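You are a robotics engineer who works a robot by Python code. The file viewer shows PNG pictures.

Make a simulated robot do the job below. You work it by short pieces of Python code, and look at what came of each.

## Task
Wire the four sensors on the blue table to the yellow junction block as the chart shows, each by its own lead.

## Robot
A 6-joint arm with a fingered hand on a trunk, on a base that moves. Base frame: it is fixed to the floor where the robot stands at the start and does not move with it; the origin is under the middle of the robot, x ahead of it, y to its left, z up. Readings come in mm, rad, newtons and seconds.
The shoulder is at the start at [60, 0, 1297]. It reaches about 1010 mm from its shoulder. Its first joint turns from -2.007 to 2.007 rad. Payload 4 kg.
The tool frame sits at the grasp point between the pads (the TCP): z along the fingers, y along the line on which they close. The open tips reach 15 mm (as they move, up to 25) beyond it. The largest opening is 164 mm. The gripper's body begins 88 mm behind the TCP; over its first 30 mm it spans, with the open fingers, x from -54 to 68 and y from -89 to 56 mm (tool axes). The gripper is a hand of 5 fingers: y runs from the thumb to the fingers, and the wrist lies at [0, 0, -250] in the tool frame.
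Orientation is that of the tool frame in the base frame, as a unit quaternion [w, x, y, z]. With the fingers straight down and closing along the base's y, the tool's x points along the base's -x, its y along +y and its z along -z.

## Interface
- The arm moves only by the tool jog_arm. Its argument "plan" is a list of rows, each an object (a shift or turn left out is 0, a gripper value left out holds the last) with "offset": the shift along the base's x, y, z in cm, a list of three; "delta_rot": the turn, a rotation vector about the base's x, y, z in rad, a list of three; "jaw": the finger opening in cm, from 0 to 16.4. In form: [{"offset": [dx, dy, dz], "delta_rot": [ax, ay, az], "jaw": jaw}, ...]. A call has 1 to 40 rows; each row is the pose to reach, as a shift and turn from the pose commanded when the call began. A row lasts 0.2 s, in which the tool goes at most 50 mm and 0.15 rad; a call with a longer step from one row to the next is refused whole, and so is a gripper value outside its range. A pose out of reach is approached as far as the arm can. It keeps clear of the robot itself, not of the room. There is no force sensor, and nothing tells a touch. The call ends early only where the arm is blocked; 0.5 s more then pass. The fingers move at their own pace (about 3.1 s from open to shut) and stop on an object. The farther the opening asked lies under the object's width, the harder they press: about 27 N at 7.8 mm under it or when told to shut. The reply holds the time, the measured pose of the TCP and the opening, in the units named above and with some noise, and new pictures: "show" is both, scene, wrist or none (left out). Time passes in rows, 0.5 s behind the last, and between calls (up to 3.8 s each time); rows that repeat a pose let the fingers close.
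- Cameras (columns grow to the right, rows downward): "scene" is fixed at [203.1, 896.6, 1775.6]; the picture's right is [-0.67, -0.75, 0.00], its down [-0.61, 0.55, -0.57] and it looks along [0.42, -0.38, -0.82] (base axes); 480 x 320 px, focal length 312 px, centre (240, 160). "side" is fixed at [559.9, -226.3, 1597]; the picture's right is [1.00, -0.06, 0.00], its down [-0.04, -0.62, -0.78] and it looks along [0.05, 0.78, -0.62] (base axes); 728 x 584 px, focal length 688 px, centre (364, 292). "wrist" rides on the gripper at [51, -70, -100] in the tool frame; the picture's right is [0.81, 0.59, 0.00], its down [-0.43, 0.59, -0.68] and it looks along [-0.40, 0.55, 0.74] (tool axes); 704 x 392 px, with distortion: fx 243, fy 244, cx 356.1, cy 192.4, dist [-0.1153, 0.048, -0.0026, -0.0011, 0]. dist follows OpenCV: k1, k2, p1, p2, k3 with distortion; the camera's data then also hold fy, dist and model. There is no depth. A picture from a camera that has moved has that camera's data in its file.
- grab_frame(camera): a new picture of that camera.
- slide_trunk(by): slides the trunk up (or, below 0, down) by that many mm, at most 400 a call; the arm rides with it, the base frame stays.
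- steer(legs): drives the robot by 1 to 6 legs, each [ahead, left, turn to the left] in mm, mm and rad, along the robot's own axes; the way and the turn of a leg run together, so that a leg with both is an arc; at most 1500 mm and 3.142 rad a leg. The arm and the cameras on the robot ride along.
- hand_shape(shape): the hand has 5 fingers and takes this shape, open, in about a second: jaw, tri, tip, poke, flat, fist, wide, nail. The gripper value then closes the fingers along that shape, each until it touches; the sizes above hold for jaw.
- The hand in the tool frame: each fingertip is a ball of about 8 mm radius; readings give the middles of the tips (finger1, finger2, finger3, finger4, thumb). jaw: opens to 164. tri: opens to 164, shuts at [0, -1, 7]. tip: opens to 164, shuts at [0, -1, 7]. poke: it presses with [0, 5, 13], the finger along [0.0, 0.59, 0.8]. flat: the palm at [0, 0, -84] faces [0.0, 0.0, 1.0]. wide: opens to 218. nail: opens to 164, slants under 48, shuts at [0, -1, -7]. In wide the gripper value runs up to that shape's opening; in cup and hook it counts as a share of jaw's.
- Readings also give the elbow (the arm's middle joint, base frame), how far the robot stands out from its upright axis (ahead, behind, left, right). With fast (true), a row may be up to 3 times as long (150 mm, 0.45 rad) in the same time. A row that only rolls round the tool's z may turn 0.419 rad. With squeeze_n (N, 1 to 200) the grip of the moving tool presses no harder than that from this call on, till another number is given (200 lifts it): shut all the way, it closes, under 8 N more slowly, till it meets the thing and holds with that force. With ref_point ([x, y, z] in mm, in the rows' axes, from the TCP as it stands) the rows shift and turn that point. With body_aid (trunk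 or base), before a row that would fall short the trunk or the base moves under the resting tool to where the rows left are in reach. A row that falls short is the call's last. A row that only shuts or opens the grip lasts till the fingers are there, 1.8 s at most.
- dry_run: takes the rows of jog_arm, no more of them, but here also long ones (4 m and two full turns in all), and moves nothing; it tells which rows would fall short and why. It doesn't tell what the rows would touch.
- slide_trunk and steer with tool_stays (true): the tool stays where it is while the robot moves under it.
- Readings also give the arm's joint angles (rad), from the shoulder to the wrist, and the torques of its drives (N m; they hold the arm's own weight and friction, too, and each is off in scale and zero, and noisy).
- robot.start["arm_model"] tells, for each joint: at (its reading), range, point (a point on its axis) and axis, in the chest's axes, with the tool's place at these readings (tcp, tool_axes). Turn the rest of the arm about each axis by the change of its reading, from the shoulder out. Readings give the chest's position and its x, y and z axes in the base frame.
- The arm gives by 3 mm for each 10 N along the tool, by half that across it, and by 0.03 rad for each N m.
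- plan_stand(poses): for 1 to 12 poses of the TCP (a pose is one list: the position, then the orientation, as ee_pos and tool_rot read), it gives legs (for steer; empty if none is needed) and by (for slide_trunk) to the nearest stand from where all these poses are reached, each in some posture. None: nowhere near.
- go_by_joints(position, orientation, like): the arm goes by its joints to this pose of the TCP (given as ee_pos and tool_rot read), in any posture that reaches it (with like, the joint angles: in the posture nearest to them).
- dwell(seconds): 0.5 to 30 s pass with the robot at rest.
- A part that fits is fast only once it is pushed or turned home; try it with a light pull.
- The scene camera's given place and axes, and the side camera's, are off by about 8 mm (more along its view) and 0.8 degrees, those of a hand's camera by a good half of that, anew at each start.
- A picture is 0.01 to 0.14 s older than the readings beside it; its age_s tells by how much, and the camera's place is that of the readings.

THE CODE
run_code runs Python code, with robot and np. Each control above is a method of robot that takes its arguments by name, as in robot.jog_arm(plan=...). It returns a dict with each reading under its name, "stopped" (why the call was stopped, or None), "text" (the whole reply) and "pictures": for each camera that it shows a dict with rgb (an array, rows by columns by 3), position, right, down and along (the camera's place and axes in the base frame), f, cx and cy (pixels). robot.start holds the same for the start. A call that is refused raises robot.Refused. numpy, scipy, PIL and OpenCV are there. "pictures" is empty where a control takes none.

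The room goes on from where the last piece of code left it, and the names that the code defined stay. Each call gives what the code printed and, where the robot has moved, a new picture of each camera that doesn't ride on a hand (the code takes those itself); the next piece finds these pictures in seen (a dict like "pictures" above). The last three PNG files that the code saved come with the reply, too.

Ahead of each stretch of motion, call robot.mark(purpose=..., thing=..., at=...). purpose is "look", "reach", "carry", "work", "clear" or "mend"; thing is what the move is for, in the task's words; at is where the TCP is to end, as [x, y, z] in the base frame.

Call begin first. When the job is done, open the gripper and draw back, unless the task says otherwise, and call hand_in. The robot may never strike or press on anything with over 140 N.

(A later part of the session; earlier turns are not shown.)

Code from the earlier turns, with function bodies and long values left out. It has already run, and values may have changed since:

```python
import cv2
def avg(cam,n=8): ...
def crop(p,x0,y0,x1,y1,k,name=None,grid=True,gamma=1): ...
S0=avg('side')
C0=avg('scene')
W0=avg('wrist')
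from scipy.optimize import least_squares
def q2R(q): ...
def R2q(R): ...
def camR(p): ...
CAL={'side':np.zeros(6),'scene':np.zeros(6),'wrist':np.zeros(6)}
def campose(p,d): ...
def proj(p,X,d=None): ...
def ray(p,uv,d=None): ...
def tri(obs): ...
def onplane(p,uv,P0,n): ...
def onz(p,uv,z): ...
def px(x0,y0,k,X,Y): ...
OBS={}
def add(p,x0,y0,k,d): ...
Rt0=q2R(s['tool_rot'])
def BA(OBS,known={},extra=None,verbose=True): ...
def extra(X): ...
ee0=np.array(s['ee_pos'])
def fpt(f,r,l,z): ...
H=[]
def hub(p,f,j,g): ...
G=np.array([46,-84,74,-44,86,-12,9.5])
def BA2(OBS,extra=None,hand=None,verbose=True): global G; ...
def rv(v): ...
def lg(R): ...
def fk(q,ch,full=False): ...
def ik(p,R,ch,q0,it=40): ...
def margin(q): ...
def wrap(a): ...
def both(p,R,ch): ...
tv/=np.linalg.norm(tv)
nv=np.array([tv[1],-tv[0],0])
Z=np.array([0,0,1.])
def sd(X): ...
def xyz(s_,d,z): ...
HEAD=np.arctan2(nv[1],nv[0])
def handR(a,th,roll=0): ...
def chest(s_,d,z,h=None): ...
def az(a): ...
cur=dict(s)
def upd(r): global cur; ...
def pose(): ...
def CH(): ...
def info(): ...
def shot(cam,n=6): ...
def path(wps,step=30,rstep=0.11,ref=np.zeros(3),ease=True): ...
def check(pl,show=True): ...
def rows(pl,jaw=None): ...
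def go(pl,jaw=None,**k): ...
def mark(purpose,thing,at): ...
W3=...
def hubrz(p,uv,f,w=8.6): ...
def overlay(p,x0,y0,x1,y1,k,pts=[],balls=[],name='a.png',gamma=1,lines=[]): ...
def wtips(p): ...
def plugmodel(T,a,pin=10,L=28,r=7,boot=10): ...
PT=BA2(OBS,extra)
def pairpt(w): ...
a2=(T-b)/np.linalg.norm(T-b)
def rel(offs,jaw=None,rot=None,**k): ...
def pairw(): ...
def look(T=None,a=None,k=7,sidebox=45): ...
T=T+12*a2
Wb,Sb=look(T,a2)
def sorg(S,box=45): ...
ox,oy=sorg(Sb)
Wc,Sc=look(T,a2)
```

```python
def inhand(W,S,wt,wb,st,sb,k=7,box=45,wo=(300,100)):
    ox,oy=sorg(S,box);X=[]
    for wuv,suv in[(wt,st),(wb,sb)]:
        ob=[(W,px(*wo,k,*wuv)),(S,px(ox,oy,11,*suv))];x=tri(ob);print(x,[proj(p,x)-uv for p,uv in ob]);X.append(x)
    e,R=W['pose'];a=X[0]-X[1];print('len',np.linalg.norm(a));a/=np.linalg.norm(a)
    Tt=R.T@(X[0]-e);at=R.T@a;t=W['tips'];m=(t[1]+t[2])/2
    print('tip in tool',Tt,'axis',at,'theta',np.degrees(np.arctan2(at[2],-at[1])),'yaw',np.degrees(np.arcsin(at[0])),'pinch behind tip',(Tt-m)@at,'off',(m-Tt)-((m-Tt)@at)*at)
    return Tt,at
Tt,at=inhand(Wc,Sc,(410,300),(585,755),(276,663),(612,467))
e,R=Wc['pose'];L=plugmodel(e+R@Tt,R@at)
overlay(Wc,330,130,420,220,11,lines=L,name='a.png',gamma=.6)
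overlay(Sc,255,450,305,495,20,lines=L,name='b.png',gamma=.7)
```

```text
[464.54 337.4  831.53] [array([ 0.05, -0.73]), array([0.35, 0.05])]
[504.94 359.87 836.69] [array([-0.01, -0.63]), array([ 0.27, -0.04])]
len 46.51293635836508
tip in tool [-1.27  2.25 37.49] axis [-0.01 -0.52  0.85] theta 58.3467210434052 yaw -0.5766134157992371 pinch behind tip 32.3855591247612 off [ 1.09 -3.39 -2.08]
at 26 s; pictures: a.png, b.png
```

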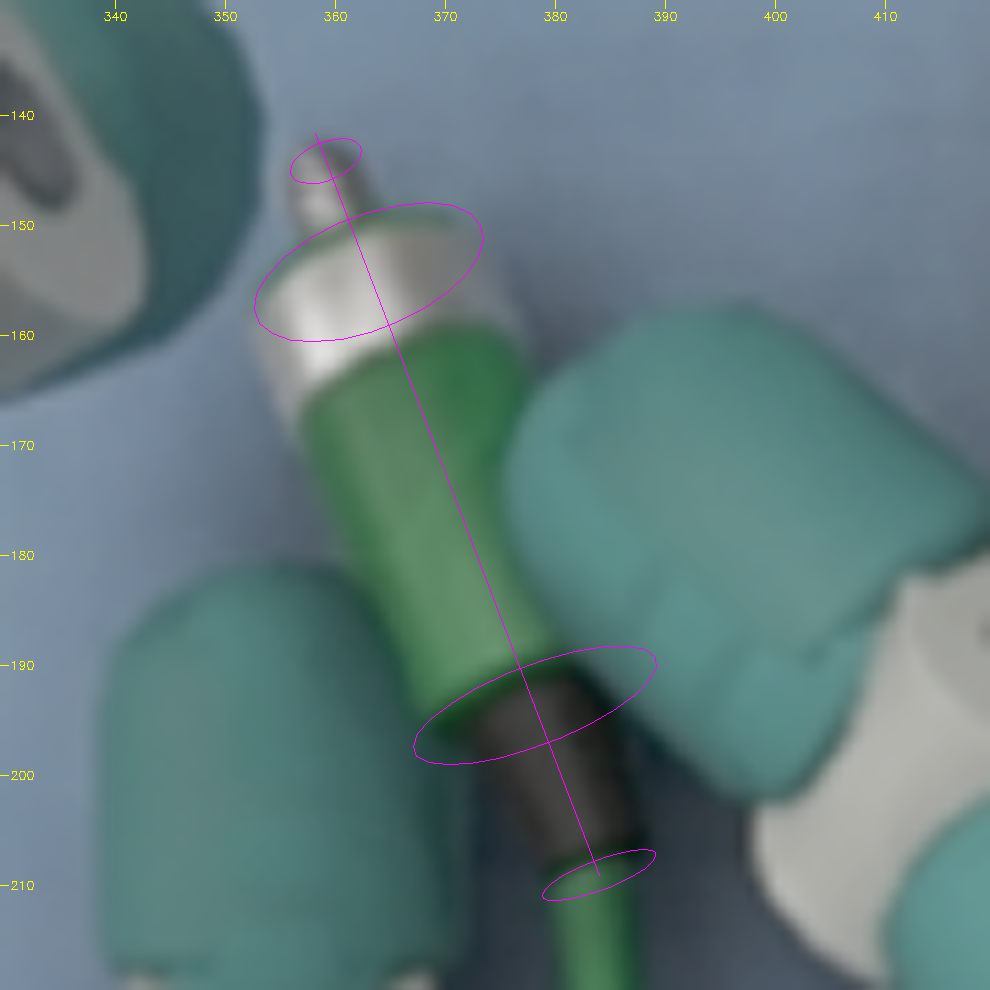

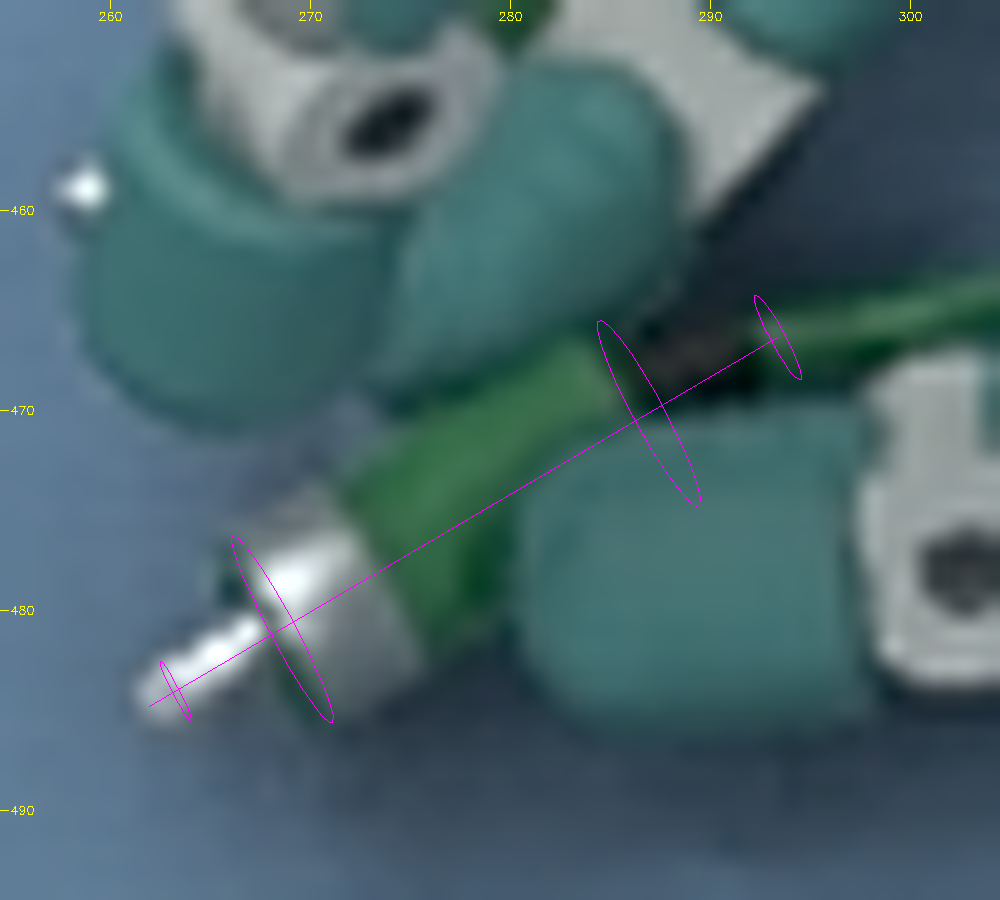

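```python
PINCH=np.array([0,16,7.8])
e,R=pose();a0=np.arctan2(a2[1],a2[0]);a1=HEAD
Rf=handR(nv,np.radians(58))
tipgoal=PT['p2']-25*nv
pf=tipgoal-Rf@Tt+Rf@PINCH
p0=e+R@PINCH;print(sd(p0),sd(pf))
f=lambda u:az(a0+(a1-a0)*u)
wps=[(p0+Z*35-a2*6,handR(f(.03),np.radians(52))),(xyz(-140,310,915),handR(f(.36),np.radians(52))),(xyz(-55,170,915),handR(f(.72),np.radians(55))),(pf,Rf)]
pl=path(wps,ref=PINCH,step=25,rstep=.112)
m,Q=check(pl)
def clear(pl,tp=None):
    tp=np.array(cur['fingertips']) if tp is None else tp
    X=np.array([[sd(p+R@t) for t in tp] for p,R in pl]);print('tips min d',X[:,:,1].min(0).round(),'min z',X[:,:,2].min(0).round())
clear(pl)
mark('carry','green lead',pl[-1][0])
if m>.03 and len(pl)<=40:
    go(pl)
    Wd,Sd=look();print(sorg(Sd))
    overlay(Wd,0,0,704,392,2,pts=[PT['p%d'%i] for i in range(1,9)],name='c.png')
```

```text
[-114.55  407.7   838.99] [ 61.77  54.99 867.36]
rows 34 margin deg 13.1 err 0.0 max dq 0.14 min|j6| 49.0 end q [ -25.   65.    0.  104. -151.   49.   -6.] wrist min d,z 216.0 1012.0
tips min d [43. 55. 55. 42. 39.] min z [894. 841. 841. 894. 868.]
t 33.7 stopped None tcp [778.8 625.9 883.8] sd [ 62.18  53.96 883.8 ] w 16.9 q [ -25.   65.    0.  105. -152.   49.   -5.] 
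 tips [[113.1, -36.7, -11.1], [11.6, 13.1, 7.0], [-10.3, 14.8, 6.8], [-112.4, -36.8, -10.3], [0.4, -16.3, 6.1]] 
 torq [-1.01, -24.75, 0.94, -4.93, -0.2, 1.01, -0.05]
 miss [-0.91  0.15 -1.26] [ 0.03  0.15 -0.1 ]
(np.int64(414), np.int64(269))
at 34 s; pictures: scene, side, a.png, b.png, c.png
```

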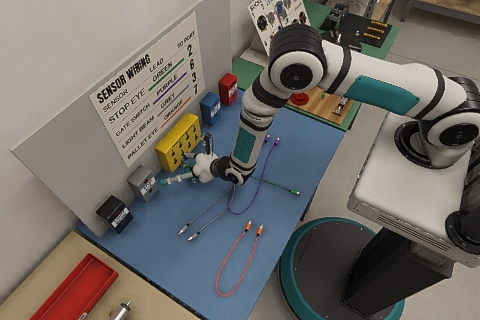

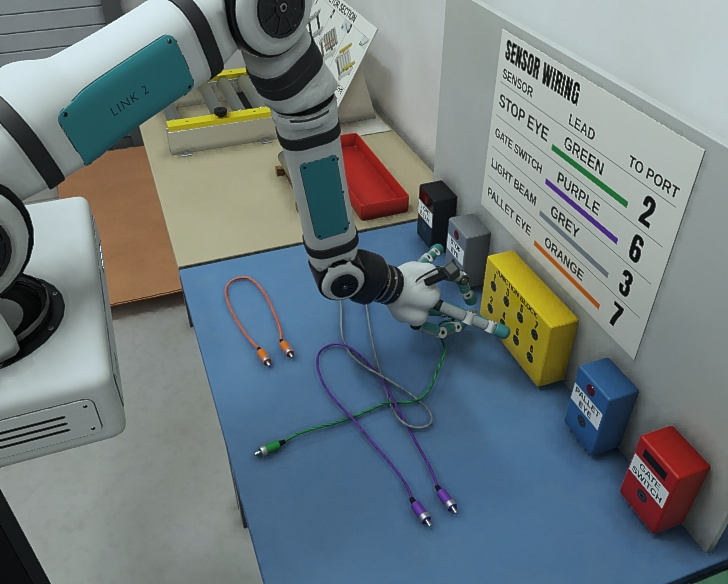

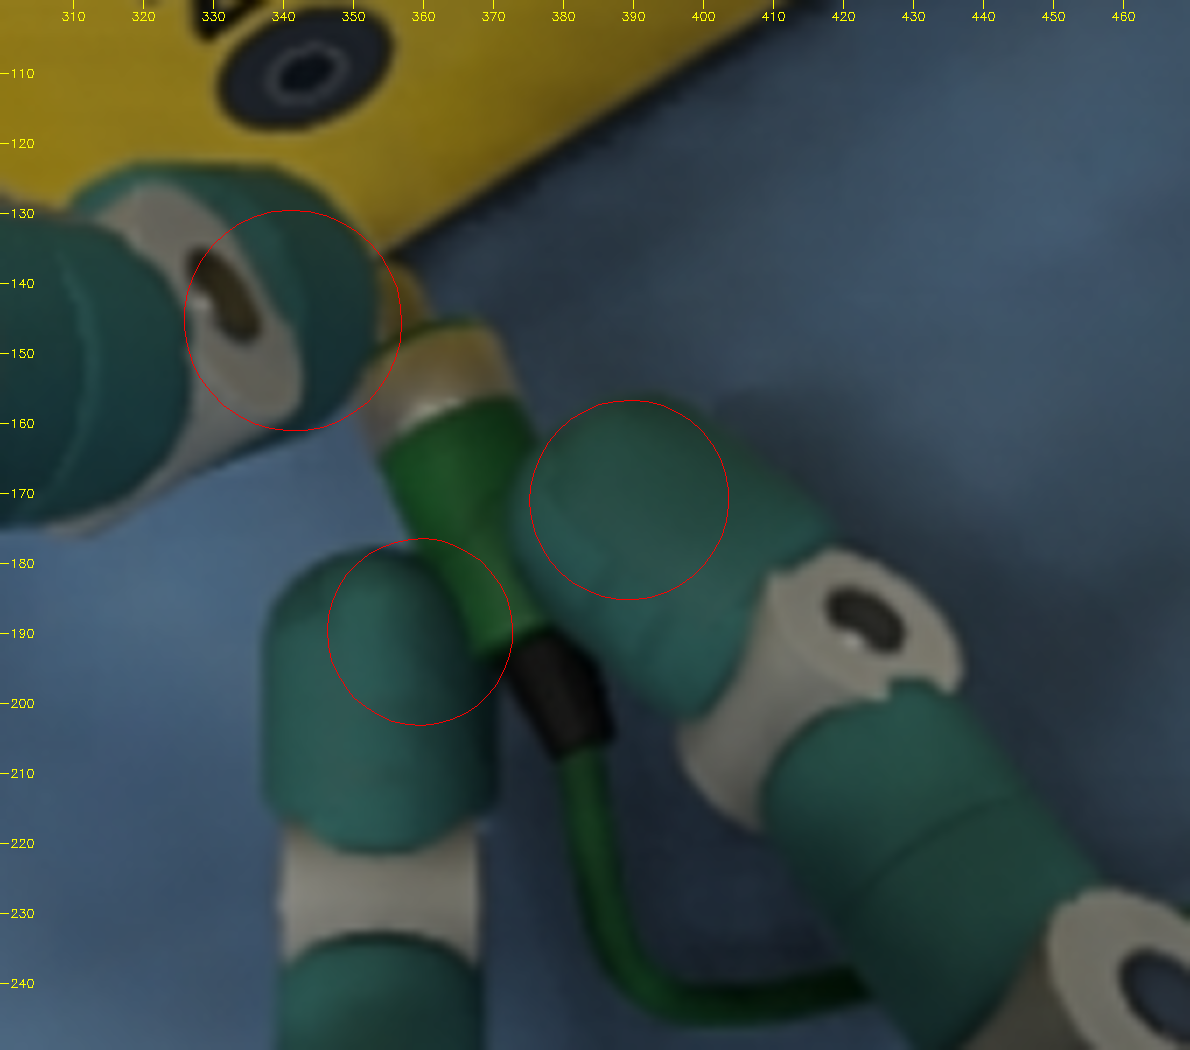

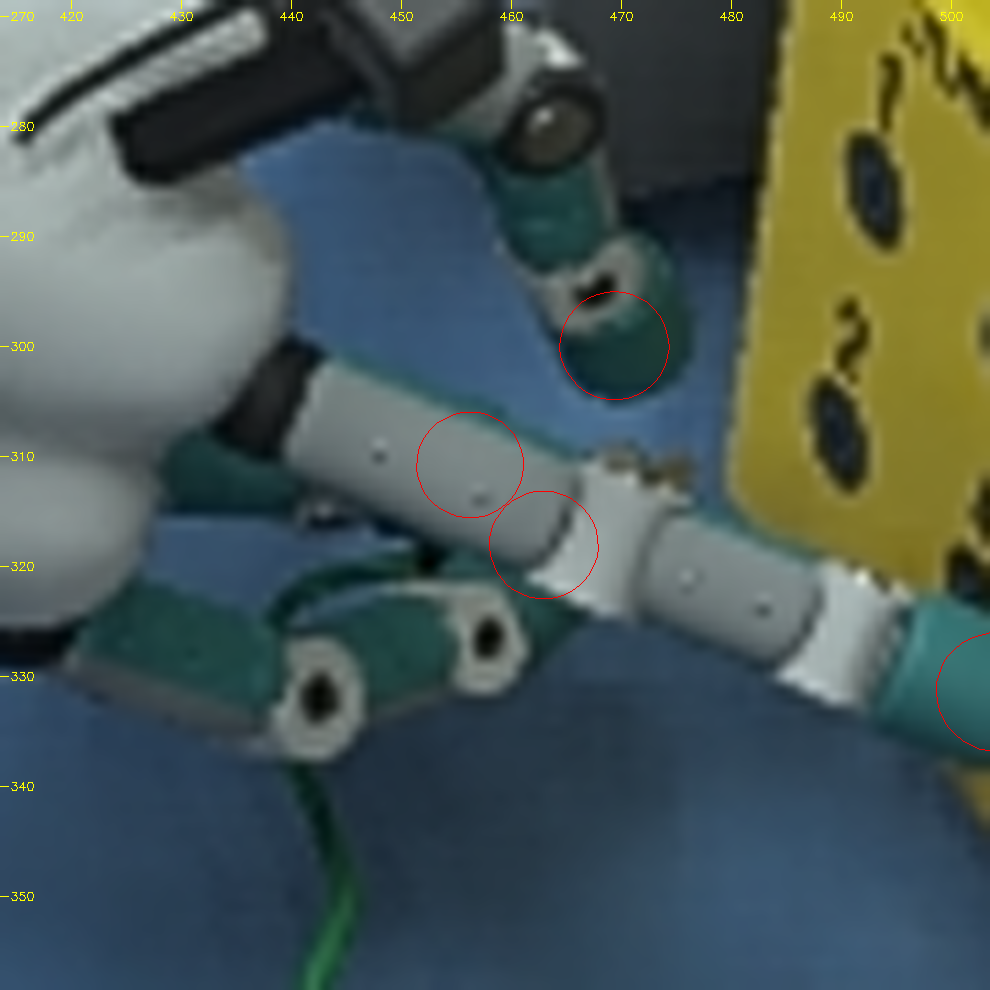

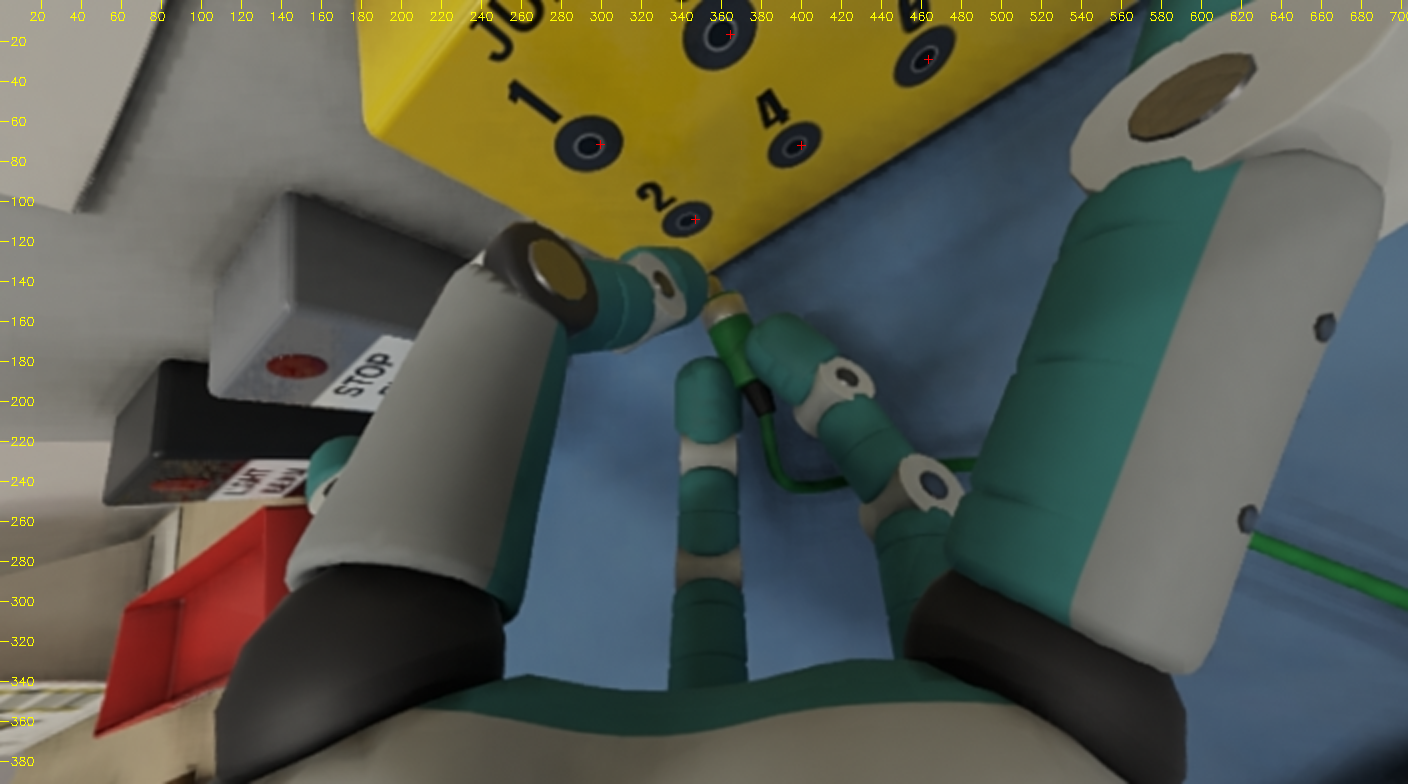

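```python
def ringfit(p,uv,n=None,rad=9.0,thr=None,show=False):
    """centre of a socket by rectifying onto the face plane; returns pixel"""
    X0=onplane(p,uv,PT['p2'],nv);g=np.arange(-13,13.01,.2);A,B=np.meshgrid(g,g)
    X=X0+A.reshape(-1,1)*tv+B.reshape(-1,1)*Z;U=proj(p,X).astype(np.float32)
    im=cv2.remap(p['rgb'].astype(np.float32),U[:,0].reshape(A.shape),U[:,1].reshape(A.shape),cv2.INTER_LINEAR,borderMode=cv2.BORDER_REPLICATE)
    an=np.linspace(0,2*np.pi,72,endpoint=False);rr=np.arange(6,12,.1);c=np.zeros(2)
    for it in range(3):
        P=[]
        for t in an:
            xs=((c[0]+rr*np.cos(t))+13)/.2;ys=((c[1]+rr*np.sin(t))+13)/.2
            v=cv2.remap(im,xs[None].astype(np.float32),ys[None].astype(np.float32),cv2.INTER_LINEAR,borderMode=cv2.BORDER_REPLICATE)[0]
            d=np.linalg.norm(v-v[0],axis=1);h=d[-8:].mean()/2;i=np.argmax(d>h)
            P.append(c+rr[i]*np.array([np.cos(t),np.sin(t)]))
        P=np.array(P);o=least_squares(lambda x:np.linalg.norm(P-x[:2],axis=1)-x[2],[*c,9],loss='cauchy',f_scale=.15);c=o.x[:2]
    return proj(p,X0+c[0]*tv+c[1]*Z),o.x[2],np.median(np.abs(o.fun))
obs={}
for n,XY in dict(p1=(589,144),p2=(686,219),p3=(718,35),p4=(794,145),p6=(924,57)).items():
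    uv,r_,e_=ringfit(Wd,px(0,0,2,*XY));obs[n]=uv;print(n,uv,r_,e_,sd(onplane(Wd,uv,PT['p2'],nv))-sd(PT[n]))
def pnp(W,obs):
    o=least_squares(lambda d:np.concatenate([(proj(W,PT[n]+d)-uv) for n,uv in obs.items()]),np.zeros(3));print('shift',o.x@tv,-o.x@nv,o.x[2],o.fun);return o.x
dsh=pnp(Wd,obs)
Tt2,at2=inhand(Wd,Sd,(393,262),(584,752),(692,470),(418,560))
e,R=Wd['pose'];L=plugmodel(e+R@Tt2,R@at2)
overlay(Wd,330,125,420,215,11,lines=L,name='a.png',gamma=.5)
overlay(Sd,445,295,495,335,20,lines=L,name='b.png',gamma=.7)
```

```text
p1 [294.26  72.2 ] 9.124253975469875 0.03125262961219022 [ 2.14 -0.08  1.86]
p2 [343.24 109.65] 9.054434387142322 0.052182412771648146 [ 2.14 -0.    1.52]
p3 [359.66  16.37] 9.16837525396852 0.04190364222526455 [ 1.7  -0.14  1.6 ]
p4 [396.91  72.57] 9.073987626222326 0.028703832628213632 [ 1.62 -0.14  1.13]
p6 [461.58  28.65] 9.179402177950069 0.07509029670582379 [ 0.95 -0.45  0.74]
shift 1.5657018231385278 1.211943678305122 2.7614461085535904 [ 0.07  0.11  0.19  0.13 -0.07 -0.27 -0.05  0.04 -0.1   0.06]
[809.19 637.26 863.48] [array([0.63, 1.08]), array([ 0.39, -0.28])]
[763.87 624.65 858.31] [array([ 0.1 , -1.66]), array([-0.61, -0.02])]
len 47.31758458687785
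tip in tool [-2.04 -0.01 38.23] axis [ 0.02 -0.62  0.78] theta 51.591764386400214 yaw 1.2817334056292446 pinch behind tip 33.14990417603049 off [ 3.43 -6.63 -5.36]
at 34 s; pictures: a.png, b.png
```

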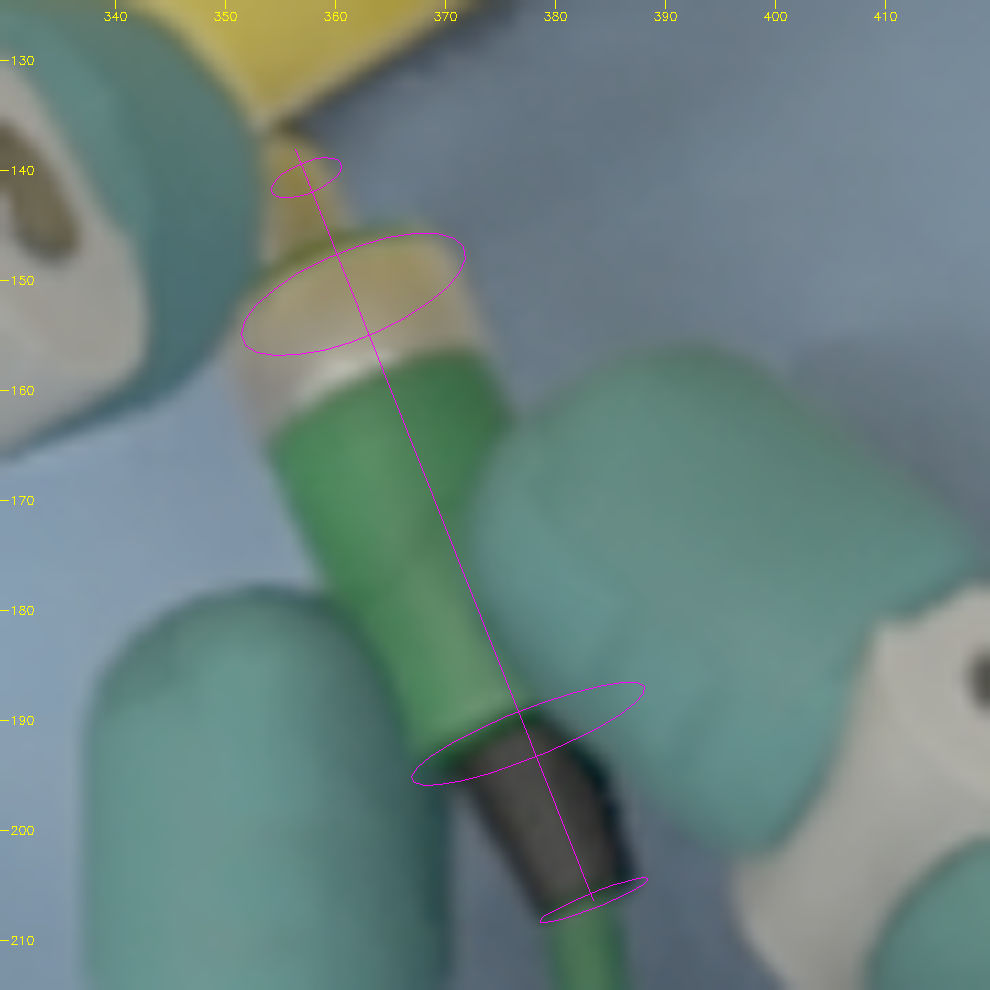

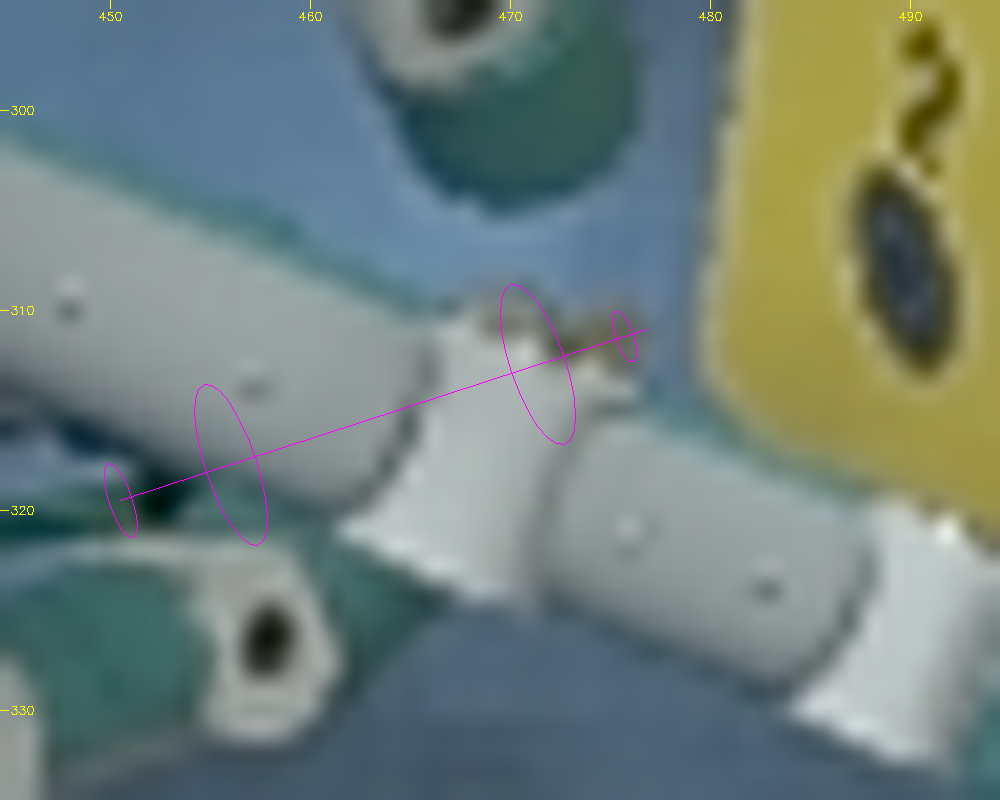

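```python
# exact ring centres in the first pictures
SOCK=['p%d'%i for i in range(1,9)]+['blue','red','grey','black']
S00=S0
for n in SOCK:
    for i,(p,uv) in enumerate(OBS[n]):
        if p['name']=='scene' or (n=='black'): continue
        u2,r_,e_=ringfit(p,uv);print(n,p['name'],np.round(u2-uv,2),round(r_,2),round(e_,2),end=' | ')
        if np.linalg.norm(u2-uv)<1.2 and e_<.3 and p is S0: OBS[n][i]=(p,u2)
    print()
for n,uv in obs.items(): OBS[n].append((Wd,uv))
W0['pose']=S0['pose']=C0['pose']=(ee0,Rt0)
print(Wd['pose'][1].T@(Wd['position']-Wd['pose'][0]),Wc['pose'][1].T@(Wc['position']-Wc['pose'][0]),W3['pose'][1].T@(W3['position']-W3['pose'][0]),W0['pose'][1].T@(W0['position']-W0['pose'][0]))
crop(Sd,410,260,520,345,11,'a.png')
```

```text
p1 side [-0.03 -0.21] 8.72 0.19 | p1 wrist [ 0.03 -0.12] 8.66 0.09 | 
p2 side [-0.21 -0.24] 8.87 0.2 | p2 wrist [0.04 0.02] 8.6 0.1 | 
p3 side [ 0.01 -0.2 ] 8.74 0.16 | p3 wrist [0.04 0.  ] 8.66 0.07 | p3 wrist [ 0.51 -0.54] 8.84 0.05 | 
p4 side [-0.13 -0.12] 8.61 0.22 | p4 wrist [0.07 0.1 ] 8.59 0.1 | 
p5 side [ 0.01 -0.16] 8.78 0.2 | p5 wrist [0.13 0.01] 8.67 0.09 | p5 wrist [1.25 0.12] 8.92 0.07 | 
p6 side [-0.07 -0.01] 8.82 0.13 | p6 wrist [0.06 0.12] 8.68 0.11 | p6 wrist [ 0.21 -0.1 ] 8.85 0.07 | 
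p7 side [ 0.04 -0.35] 8.87 0.14 | p7 wrist [ 0.25 -0.09] 8.68 0.09 | p7 wrist [0.24 0.16] 8.96 0.06 | 
p8 side [ 0.1  -0.09] 8.74 0.16 | p8 wrist [0.16 0.09] 8.67 0.06 | p8 wrist [ 0.77 -0.25] 8.83 0.07 | p8 wrist [-0.17  0.14] 8.89 0.09 | 
blue side [0.32 0.35] 9.04 0.07 | 
red side [0.09 0.29] 8.85 0.05 | 
grey side [ 0.05 -0.21] 8.9 0.15 | grey wrist [ 0.42 -0.09] 8.91 0.09 | 

[  50.27  -71.04 -101.52] [  51.07  -69.89 -100.66] [  51.75  -69.92 -100.58] [ 51.7  -69.4  -98.66]
at 34 s; pictures: a.png
```

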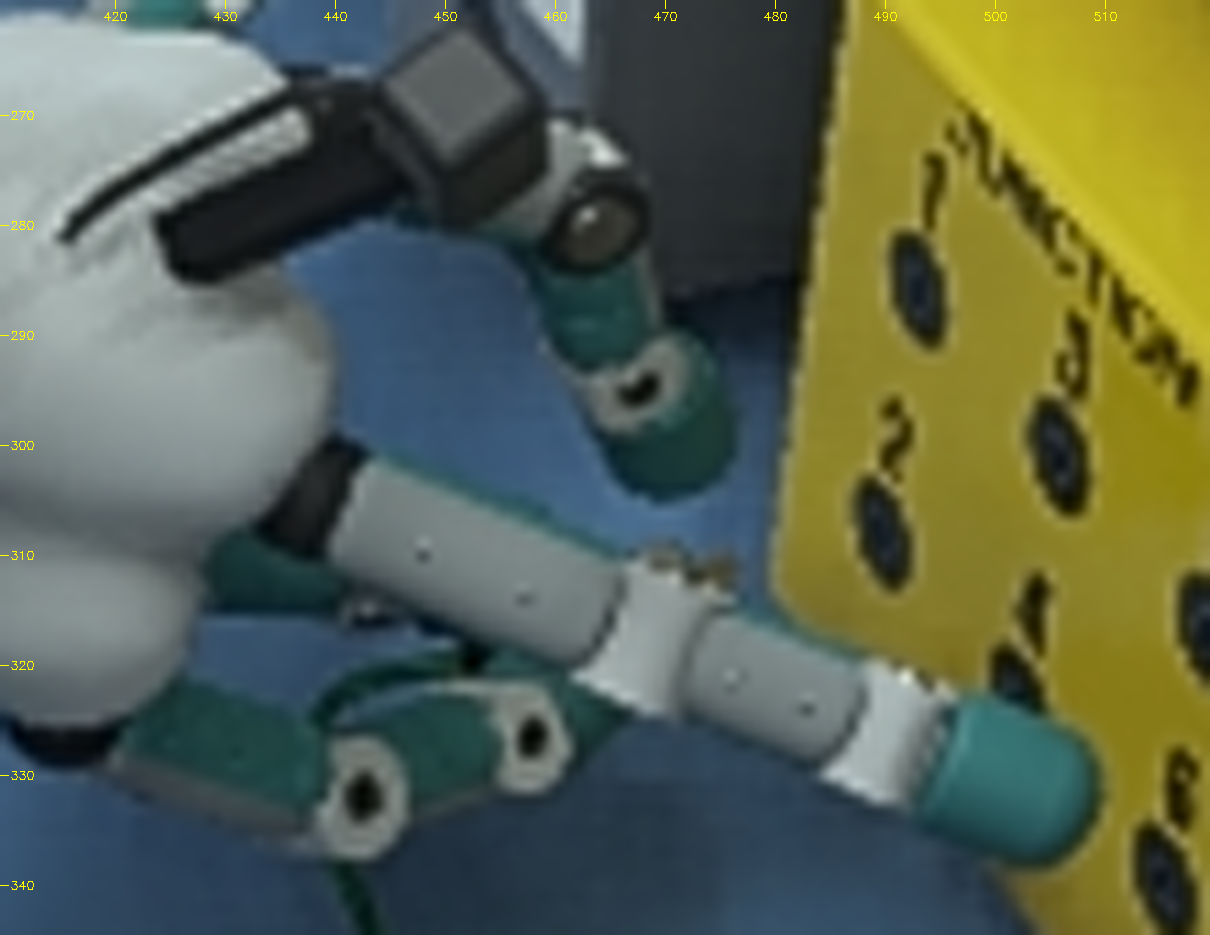

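```python
def relock(W,obs,rot=True):
    """copy of picture W whose camera pose is corrected so that the sockets match PT"""
    def mk(x):
        V=dict(W);Rr=rv(x[3:]*1e-3);V['position']=np.array(W['position'])+x[:3]
        for k in('right','down','along'): V[k]=Rr@np.array(W[k])
        return V
    o=least_squares(lambda x:np.concatenate([(proj(mk(x),PT[n])-uv)/.15 for n,uv in obs.items()]+[x[:3]/2.,x[3:]/4.]),np.zeros(6))
    print('relock',o.x,np.abs(o.fun[:-6]).max()*.15);V=mk(o.x);V['shift']=o.x[:3];return V
def fitplug(feats,T0,a0,prior=None):
    """feats: (pic, uv, distance behind the apex, sigma px)"""
    def un(x): return x[:3],np.array([np.cos(x[3])*np.cos(x[4]),np.sin(x[3])*np.cos(x[4]),np.sin(x[4])])
    def res(x):
        T,a=un(x);r=[(proj(p,T-a*d)-uv)/sg for p,uv,d,sg in feats]
        if prior: r.append(np.atleast_1d(prior(T,a)))
        return np.concatenate(r)
    o=least_squares(res,[*T0,np.arctan2(a0[1],a0[0]),np.arcsin(a0[2])]);T,a=un(o.x)
    sg=np.sqrt(np.diag(np.linalg.pinv(o.jac.T@o.jac)))
    print('tip sd',sd(T),'yaw rel',np.degrees(wrap(o.x[3]-HEAD)).round(1),'pitch',np.degrees(o.x[4]).round(1),'res',o.fun,'sig',sg[:3],np.degrees(sg[3:]))
    return T,a
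def BA3():
    global PT
    names=[n for n,o in OBS.items() if len(o)>1]
    views=[]
    for o in OBS.values():
        for p,uv in o:
            if p['name']=='wrist' and not any(p is v for v in views): views.append(p)
    vi=lambda p:[i for i,v in enumerate(views) if v is p][0]
    cams=['side','scene','wrist'];sc=np.array([1,1,1,1e-3,1e-3,1e-3]);nvw=len(views)
    sig={'side':[5,5,8,.01,.01,.01],'scene':[5,5,8,.01,.01,.01],'wrist':[3,3,4,.006,.006,.006]}
    def res(x):
        d={c:x[6*i:6*i+6]*sc for i,c in enumerate(cams)};g=x[18:25];dv=x[25:25+6*nvw].reshape(-1,6)
        X=dict(zip(names,x[25+6*nvw:].reshape(-1,3)));r=list((dv/[.7,.7,.7,2,2,2]).ravel())
        for c in cams: r+=list(d[c]/sig[c])
        for n in names:
            for p,uv in OBS[n]:
                dd=d[p['name']]+(dv[vi(p)]*sc if p['name']=='wrist' else 0)
                sg=.7
                if n in SOCK: sg=.12 if (p is S0 and n!='black') or id(p) in EXACT else .4
                r+=list((proj(p,X[n],dd)-uv)/sg)
        for p,uv,f,j in H: r+=list((proj(p,hub(p,f,j,g),d[p['name']]+(dv[vi(p)]*sc if p is W0 else 0))-uv)/(4 if p is W0 else 0.8))
        r+=list(extra(X))
        for A,B,C in[('p1','p3','p5'),('p3','p5','p7'),('p2','p4','p6'),('p4','p6','p8')]: r+=list((X[A]-2*X[B]+X[C])/.05)
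        for A,B in[('p1','p2'),('p7','p8')]: r+=list((X[A]-X[B])[:2]/.05)
        t=X['black']-X['red'];n_=np.cross(t,Z);n_/=np.linalg.norm(n_);dd=np.array([X[n]@n_ for n in SOCK]);r+=list((dd-dd.mean())/.15)
        return np.array(r)
    x0=np.concatenate([CAL[c]/sc for c in cams]+[G,np.zeros(6*nvw)]+[PT[n] if n in PT else tri(OBS[n]) for n in names])
    o=least_squares(res,x0,loss='soft_l1',max_nfev=15)
    for i,c in enumerate(cams): CAL[c]=o.x[6*i:6*i+6]*sc
    print(o.cost,len(o.fun),o.x[:18].reshape(3,6),o.x[18:25],o.x[25:25+6*nvw].reshape(-1,6))
    PT=dict(zip(names,o.x[25+6*nvw:].reshape(-1,3)))
    for n in PT: print(n,sd(PT[n]),end='; ')
EXACT={id(Wd)}
BA3();print()
Wd2=relock(Wd,obs)
T,a=fitplug([(Wd2,(356.7,139.7),2.3,.5),(Wd2,(383.0,207.0),48,.7),(Sd,(475.0,311.3),2.3,.5),(Sd,(451.3,319.6),48,.7)],PT['p2']-25*nv,nv)
print(sd(T)-sd(PT['p2']),'pair',sd(pairw()+Wd2['shift']))
L=plugmodel(T,a)
overlay(Wd2,330,125,420,215,11,lines=L,name='a.png',gamma=.5)
overlay(Sd,445,295,495,335,20,lines=L,name='b.png',gamma=.7)
```

```text
58.43805575351546 388 [[ 3.57 -0.76 -4.35  6.69  1.32  2.24]
 [-2.1  -2.25 -1.2   6.08  2.12 10.6 ]
 [ 0.5   4.2   4.42 -4.52 -4.11 -2.9 ]] [ 47.63 -87.77  74.53 -45.79  86.2  -14.4    8.56] [[-0.23  0.04 -0.05 -0.04 -0.12  0.01]
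 [ 1.31 -0.2   0.43  0.01  0.15  0.12]
 [-0.12  0.07 -0.08 -0.02 -0.09 -0.03]
 [-0.16 -0.01 -0.14  0.03 -0.1  -0.04]
 [-0.12  0.02  0.04 -0.   -0.03 -0.  ]]
p1 [ 63.53  -2.3  910.77]; p2 [ 63.52  -2.29 863.33]; p3 [ 21.32  -2.14 910.72]; p4 [ 21.29  -2.11 863.34]; p5 [-20.96  -1.93 910.66]; p6 [-20.92  -1.93 863.36]; p7 [-63.08  -1.77 910.59]; p8 [-63.08  -1.77 863.37]; blue [-199.21   -1.41  862.81]; red [-329.68   -0.89  862.8 ]; grey [200.33  -2.9  862.98]; black [330.09  -3.08 862.83]; chBL [209.15 -50.35 974.35]; chBR [-211.03  -49.19  974.34]; oL [ 42.35 -50.89 998.14]; oR [-125.68  -50.26  998.41]; yTR [-94.46  -1.8  950.04]; yTL [ 93.15  -3.18 949.25]; yBR [-93.23  -4.08 827.8 ]; yBL [ 93.53  -3.75 828.56]; G1b [-69.77 390.98 828.15]; G1t [-76.89 432.52 827.57]; G2b [-108.08  382.93  827.74]; G2t [-116.52  424.8   827.61]; P1b [-211.56  260.61  828.15]; P1t [-253.16  253.89  825.82]; P2b [-206.07  221.25  828.09]; P2t [-247.38  214.    824.57]; O1b [142.18 378.15 828.67]; O1t [ 99.76 371.57 829.01]; O2b [147.75 339.25 828.26]; O2t [106.13 332.03 827.5 ]; Y1b [234.86 224.72 828.29]; Y2b [230.17 185.08 828.36]; 
relock [ 1.32 -0.98 -1.53  0.44  2.19  3.47] 0.1464833226069686
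tip sd [ 61.34  22.87 865.95] yaw rel -0.8 pitch 4.8 res [-0.23  0.28  0.34  0.2   1.63  0.19 -0.7  -0.5 ] sig [0.47 0.66 1.06] [1.14 2.39]
[-2.18 25.17  2.61] pair [ 60.23  54.55 866.79]
at 34 s; pictures: a.png, b.png
```

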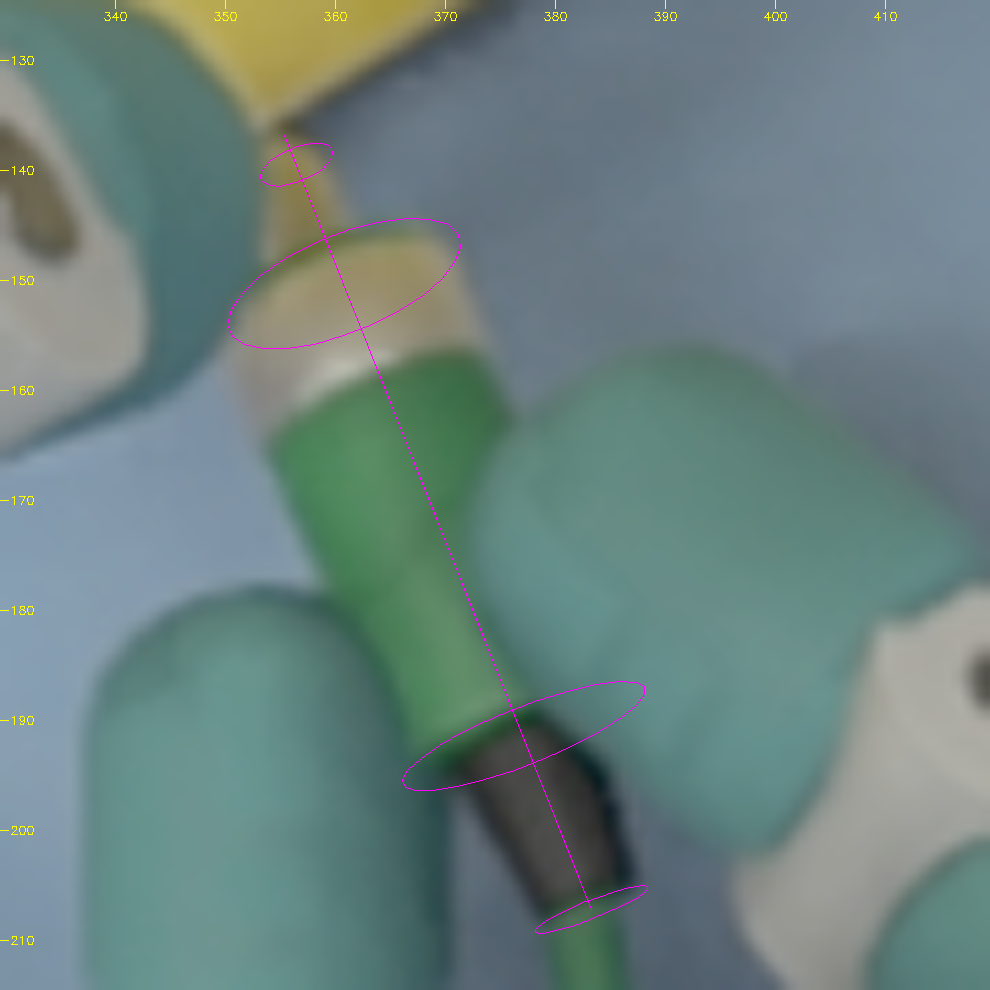

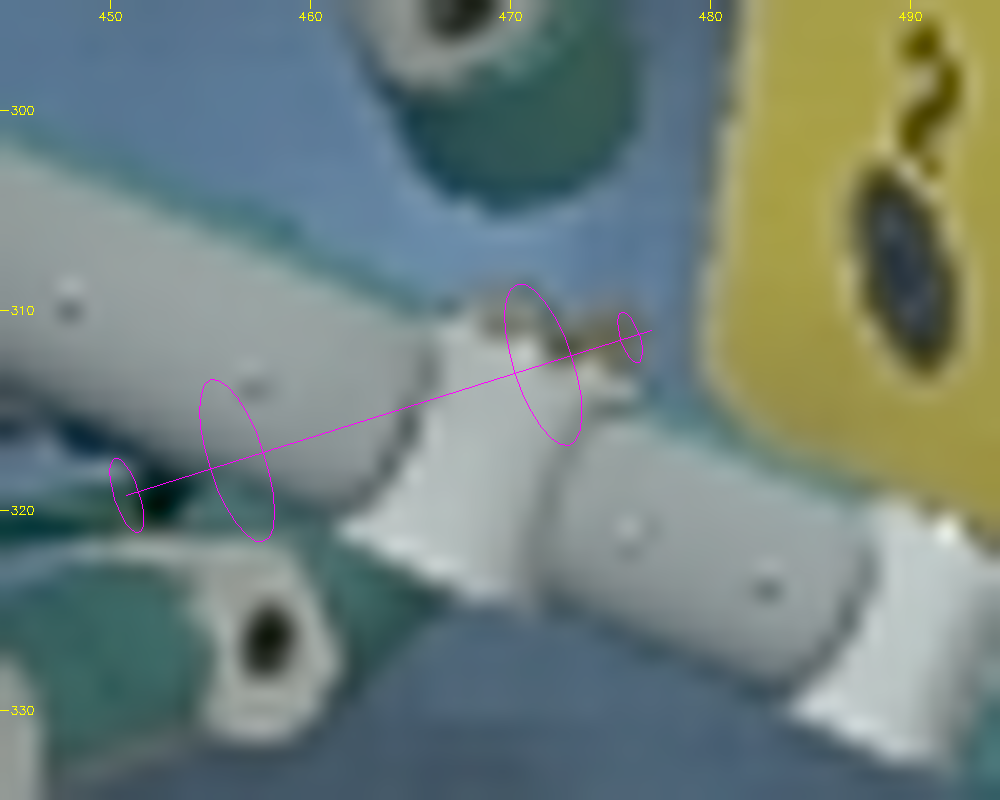

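```python
def tipmove(Tnow,steps,shift=np.zeros(3),jaw=None,**k):
    """steps: list of (displacement of the tip, rotation vector about the tip); Tnow in PT frame, shift: reading->PT frame"""
    e,R=pose();r_=Tnow-(e+shift)
    offs=[d+r_-rv(w)@r_ for d,w in steps]
    return rel(offs,jaw=jaw,rot=[w for d,w in steps],**k)
def sockobs(W,names):
    o={}
    for n in names:
        uv=proj(W,PT[n]+GS)
        try:
            u2,r_,e_=ringfit(W,uv);u2,r_,e_=ringfit(W,u2)
        except Exception as ex: continue
        print(n,u2,round(r_,2),round(e_,2),end=' | ')
        if abs(r_-9)<.45 and e_<.13: o[n]=u2
    print();return o
GS=-Wd2['shift']*.7
d=PT['p2']-1.5*nv-T;w=tv*np.radians(2)
print(d@tv,d@nv,d[2],rv(w)@nv)
lat=d-nv*(d@nv)
mark('carry','green lead',pose()[0]+d)
tipmove(T,[(lat*.7+nv*(d@nv)*.4,w*.5),(lat+nv*(d@nv)*.8,w),(d,w)],Wd2['shift'])
We,Se=look();print(sorg(Se))
ob=sockobs(We,['p1','p3','p4','p6']);We2=relock(We,ob)
overlay(We2,325,115,415,215,11,pts=[PT['p2']],name='a.png',gamma=.5)
overlay(Se,460,290,510,330,20,pts=[PT['p2']],name='b.png',gamma=.7)
```

```text
2.1812176794089804 23.668042943920064 -2.61472623481734 [ 0.96  0.29 -0.03]
t 35.0 stopped None tcp [801.3 633.9 882.8] sd [ 63.27  30.1  882.8 ] w 17.0 q [ -24.   66.    0.  100. -151.   44.   -8.] 
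 tips [[113.1, -36.7, -11.1], [11.6, 13.1, 7.0], [-10.3, 14.8, 6.8], [-112.4, -36.8, -10.3], [0.4, -16.3, 6.1]] 
 torq [-1.03, -26.18, 0.77, -5.22, -0.22, 1.04, -0.03]
(np.int64(426), np.int64(266))
p1 [304.61 104.44] 9.09 0.01 | p3 [380.41  46.82] 9.09 0.01 | p4 [413.82  98.34] 9.05 0.05 | p6 [486.07  53.67] 9.13 0.07 | 
relock [ 0.36 -0.72 -0.72  1.13  1.07  1.95] 0.19196344324478787
at 35 s; pictures: scene, side, a.png, b.png
```

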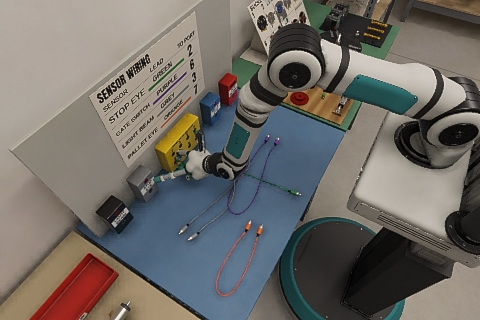

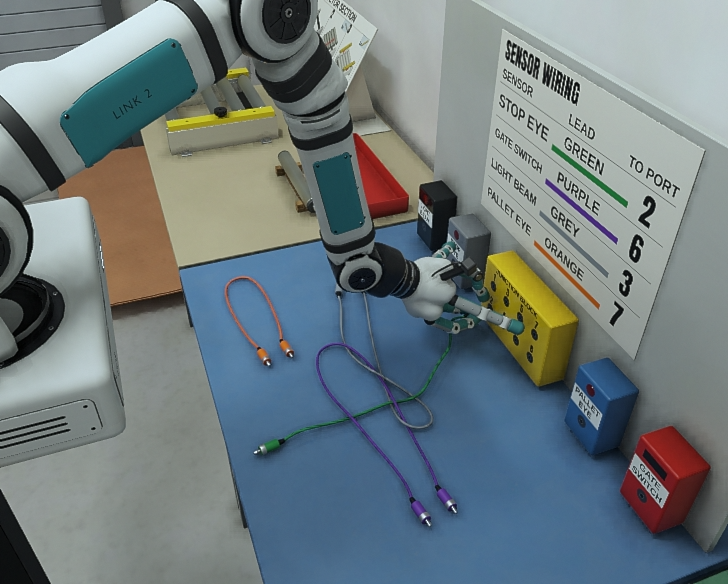

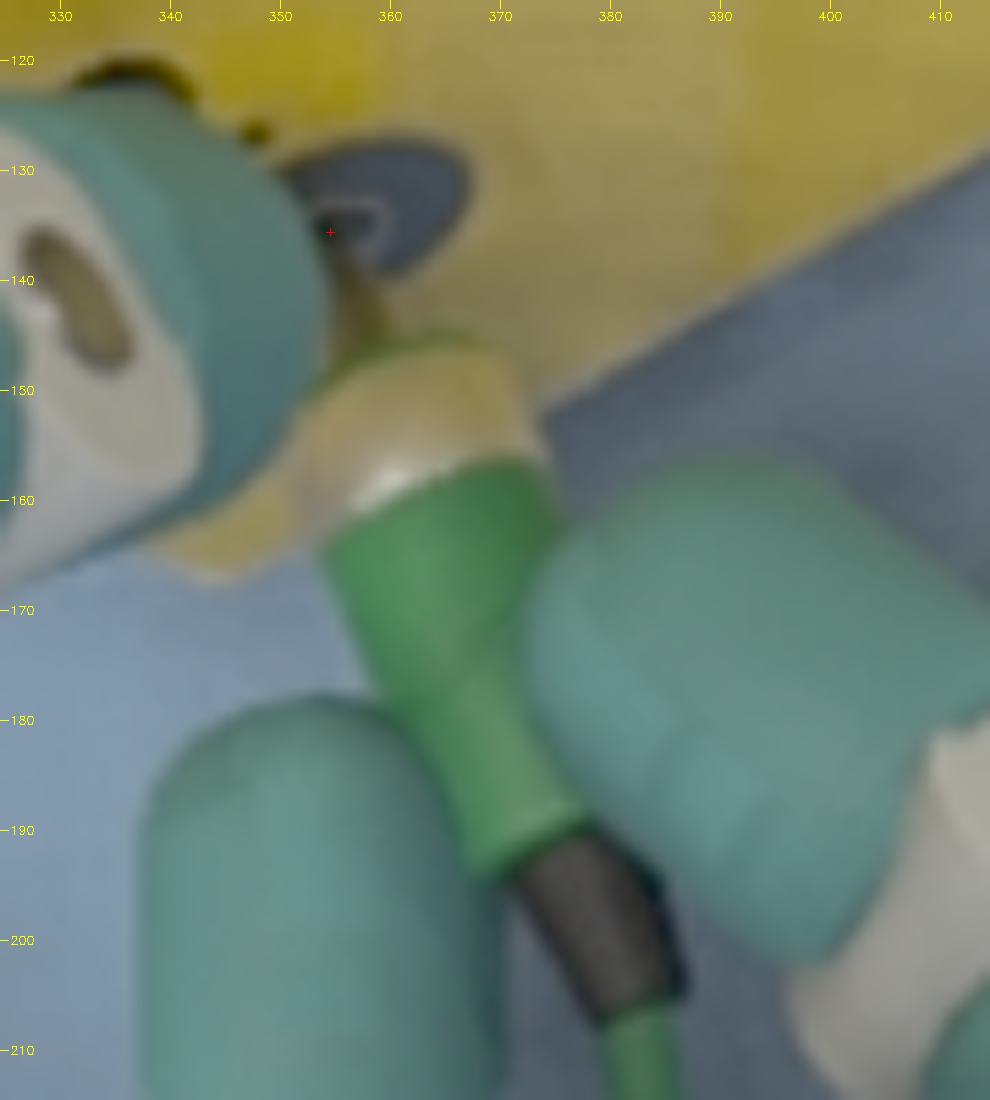

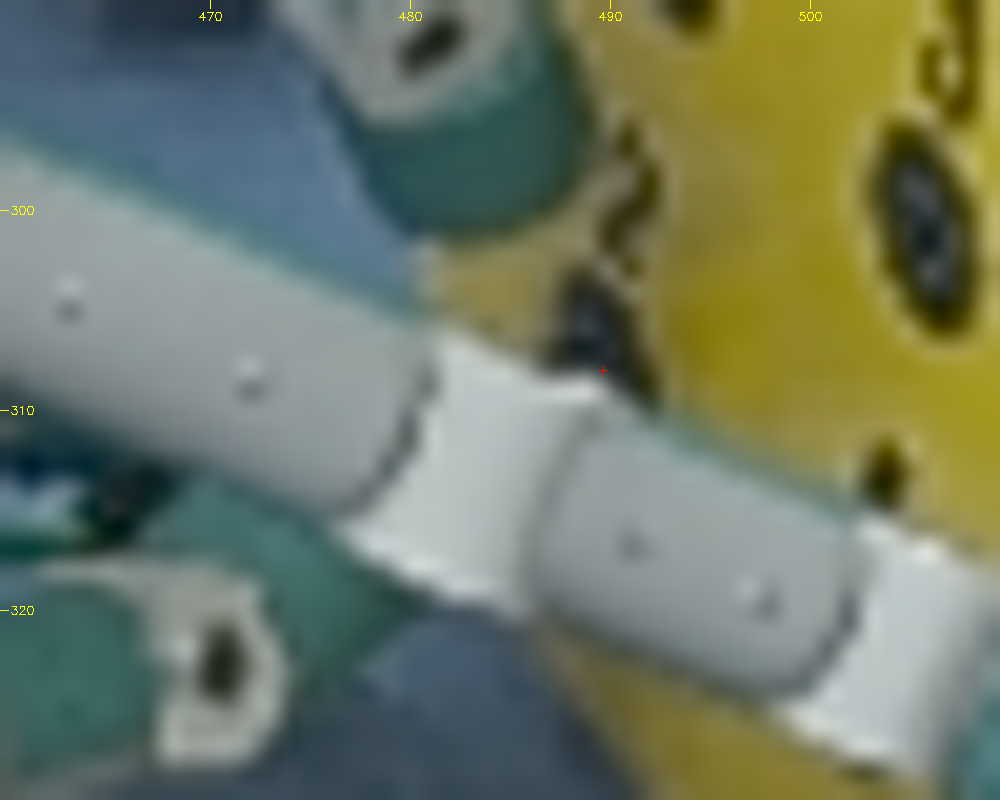

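```python
def xfer(T,a,A,B):
    c1,R1=campose(A,CAL['wrist']);c2,R2=campose(B,CAL['wrist']);return c2+R2@R1.T@(T-c1),R2@R1.T@a
T2,a2_=xfer(T,a,Wd2,We2);print(sd(T2)-sd(PT['p2']),np.degrees(np.arcsin(a2_[2])))
L=plugmodel(T2,a2_)
overlay(We2,340,122,380,162,24,pts=[PT['p2']],lines=L,name='a.png',gamma=.45)
overlay(Wd2,340,122,380,162,24,lines=plugmodel(T,a),name='b.png',gamma=.45)
print([sd(t+We2['shift']) for t in wtips(We)])
```

```text
[-0.31  1.16  0.17] 3.2501543333805727
[array([-50.64,  18.71, 918.65]), array([ 50.89,  31.43, 867.28]), array([ 72.79,  32.56, 866.  ]), array([174.86,  18.15, 918.49]), array([ 62.08,  15.84, 892.23])]
at 35 s; pictures: a.png, b.png
```

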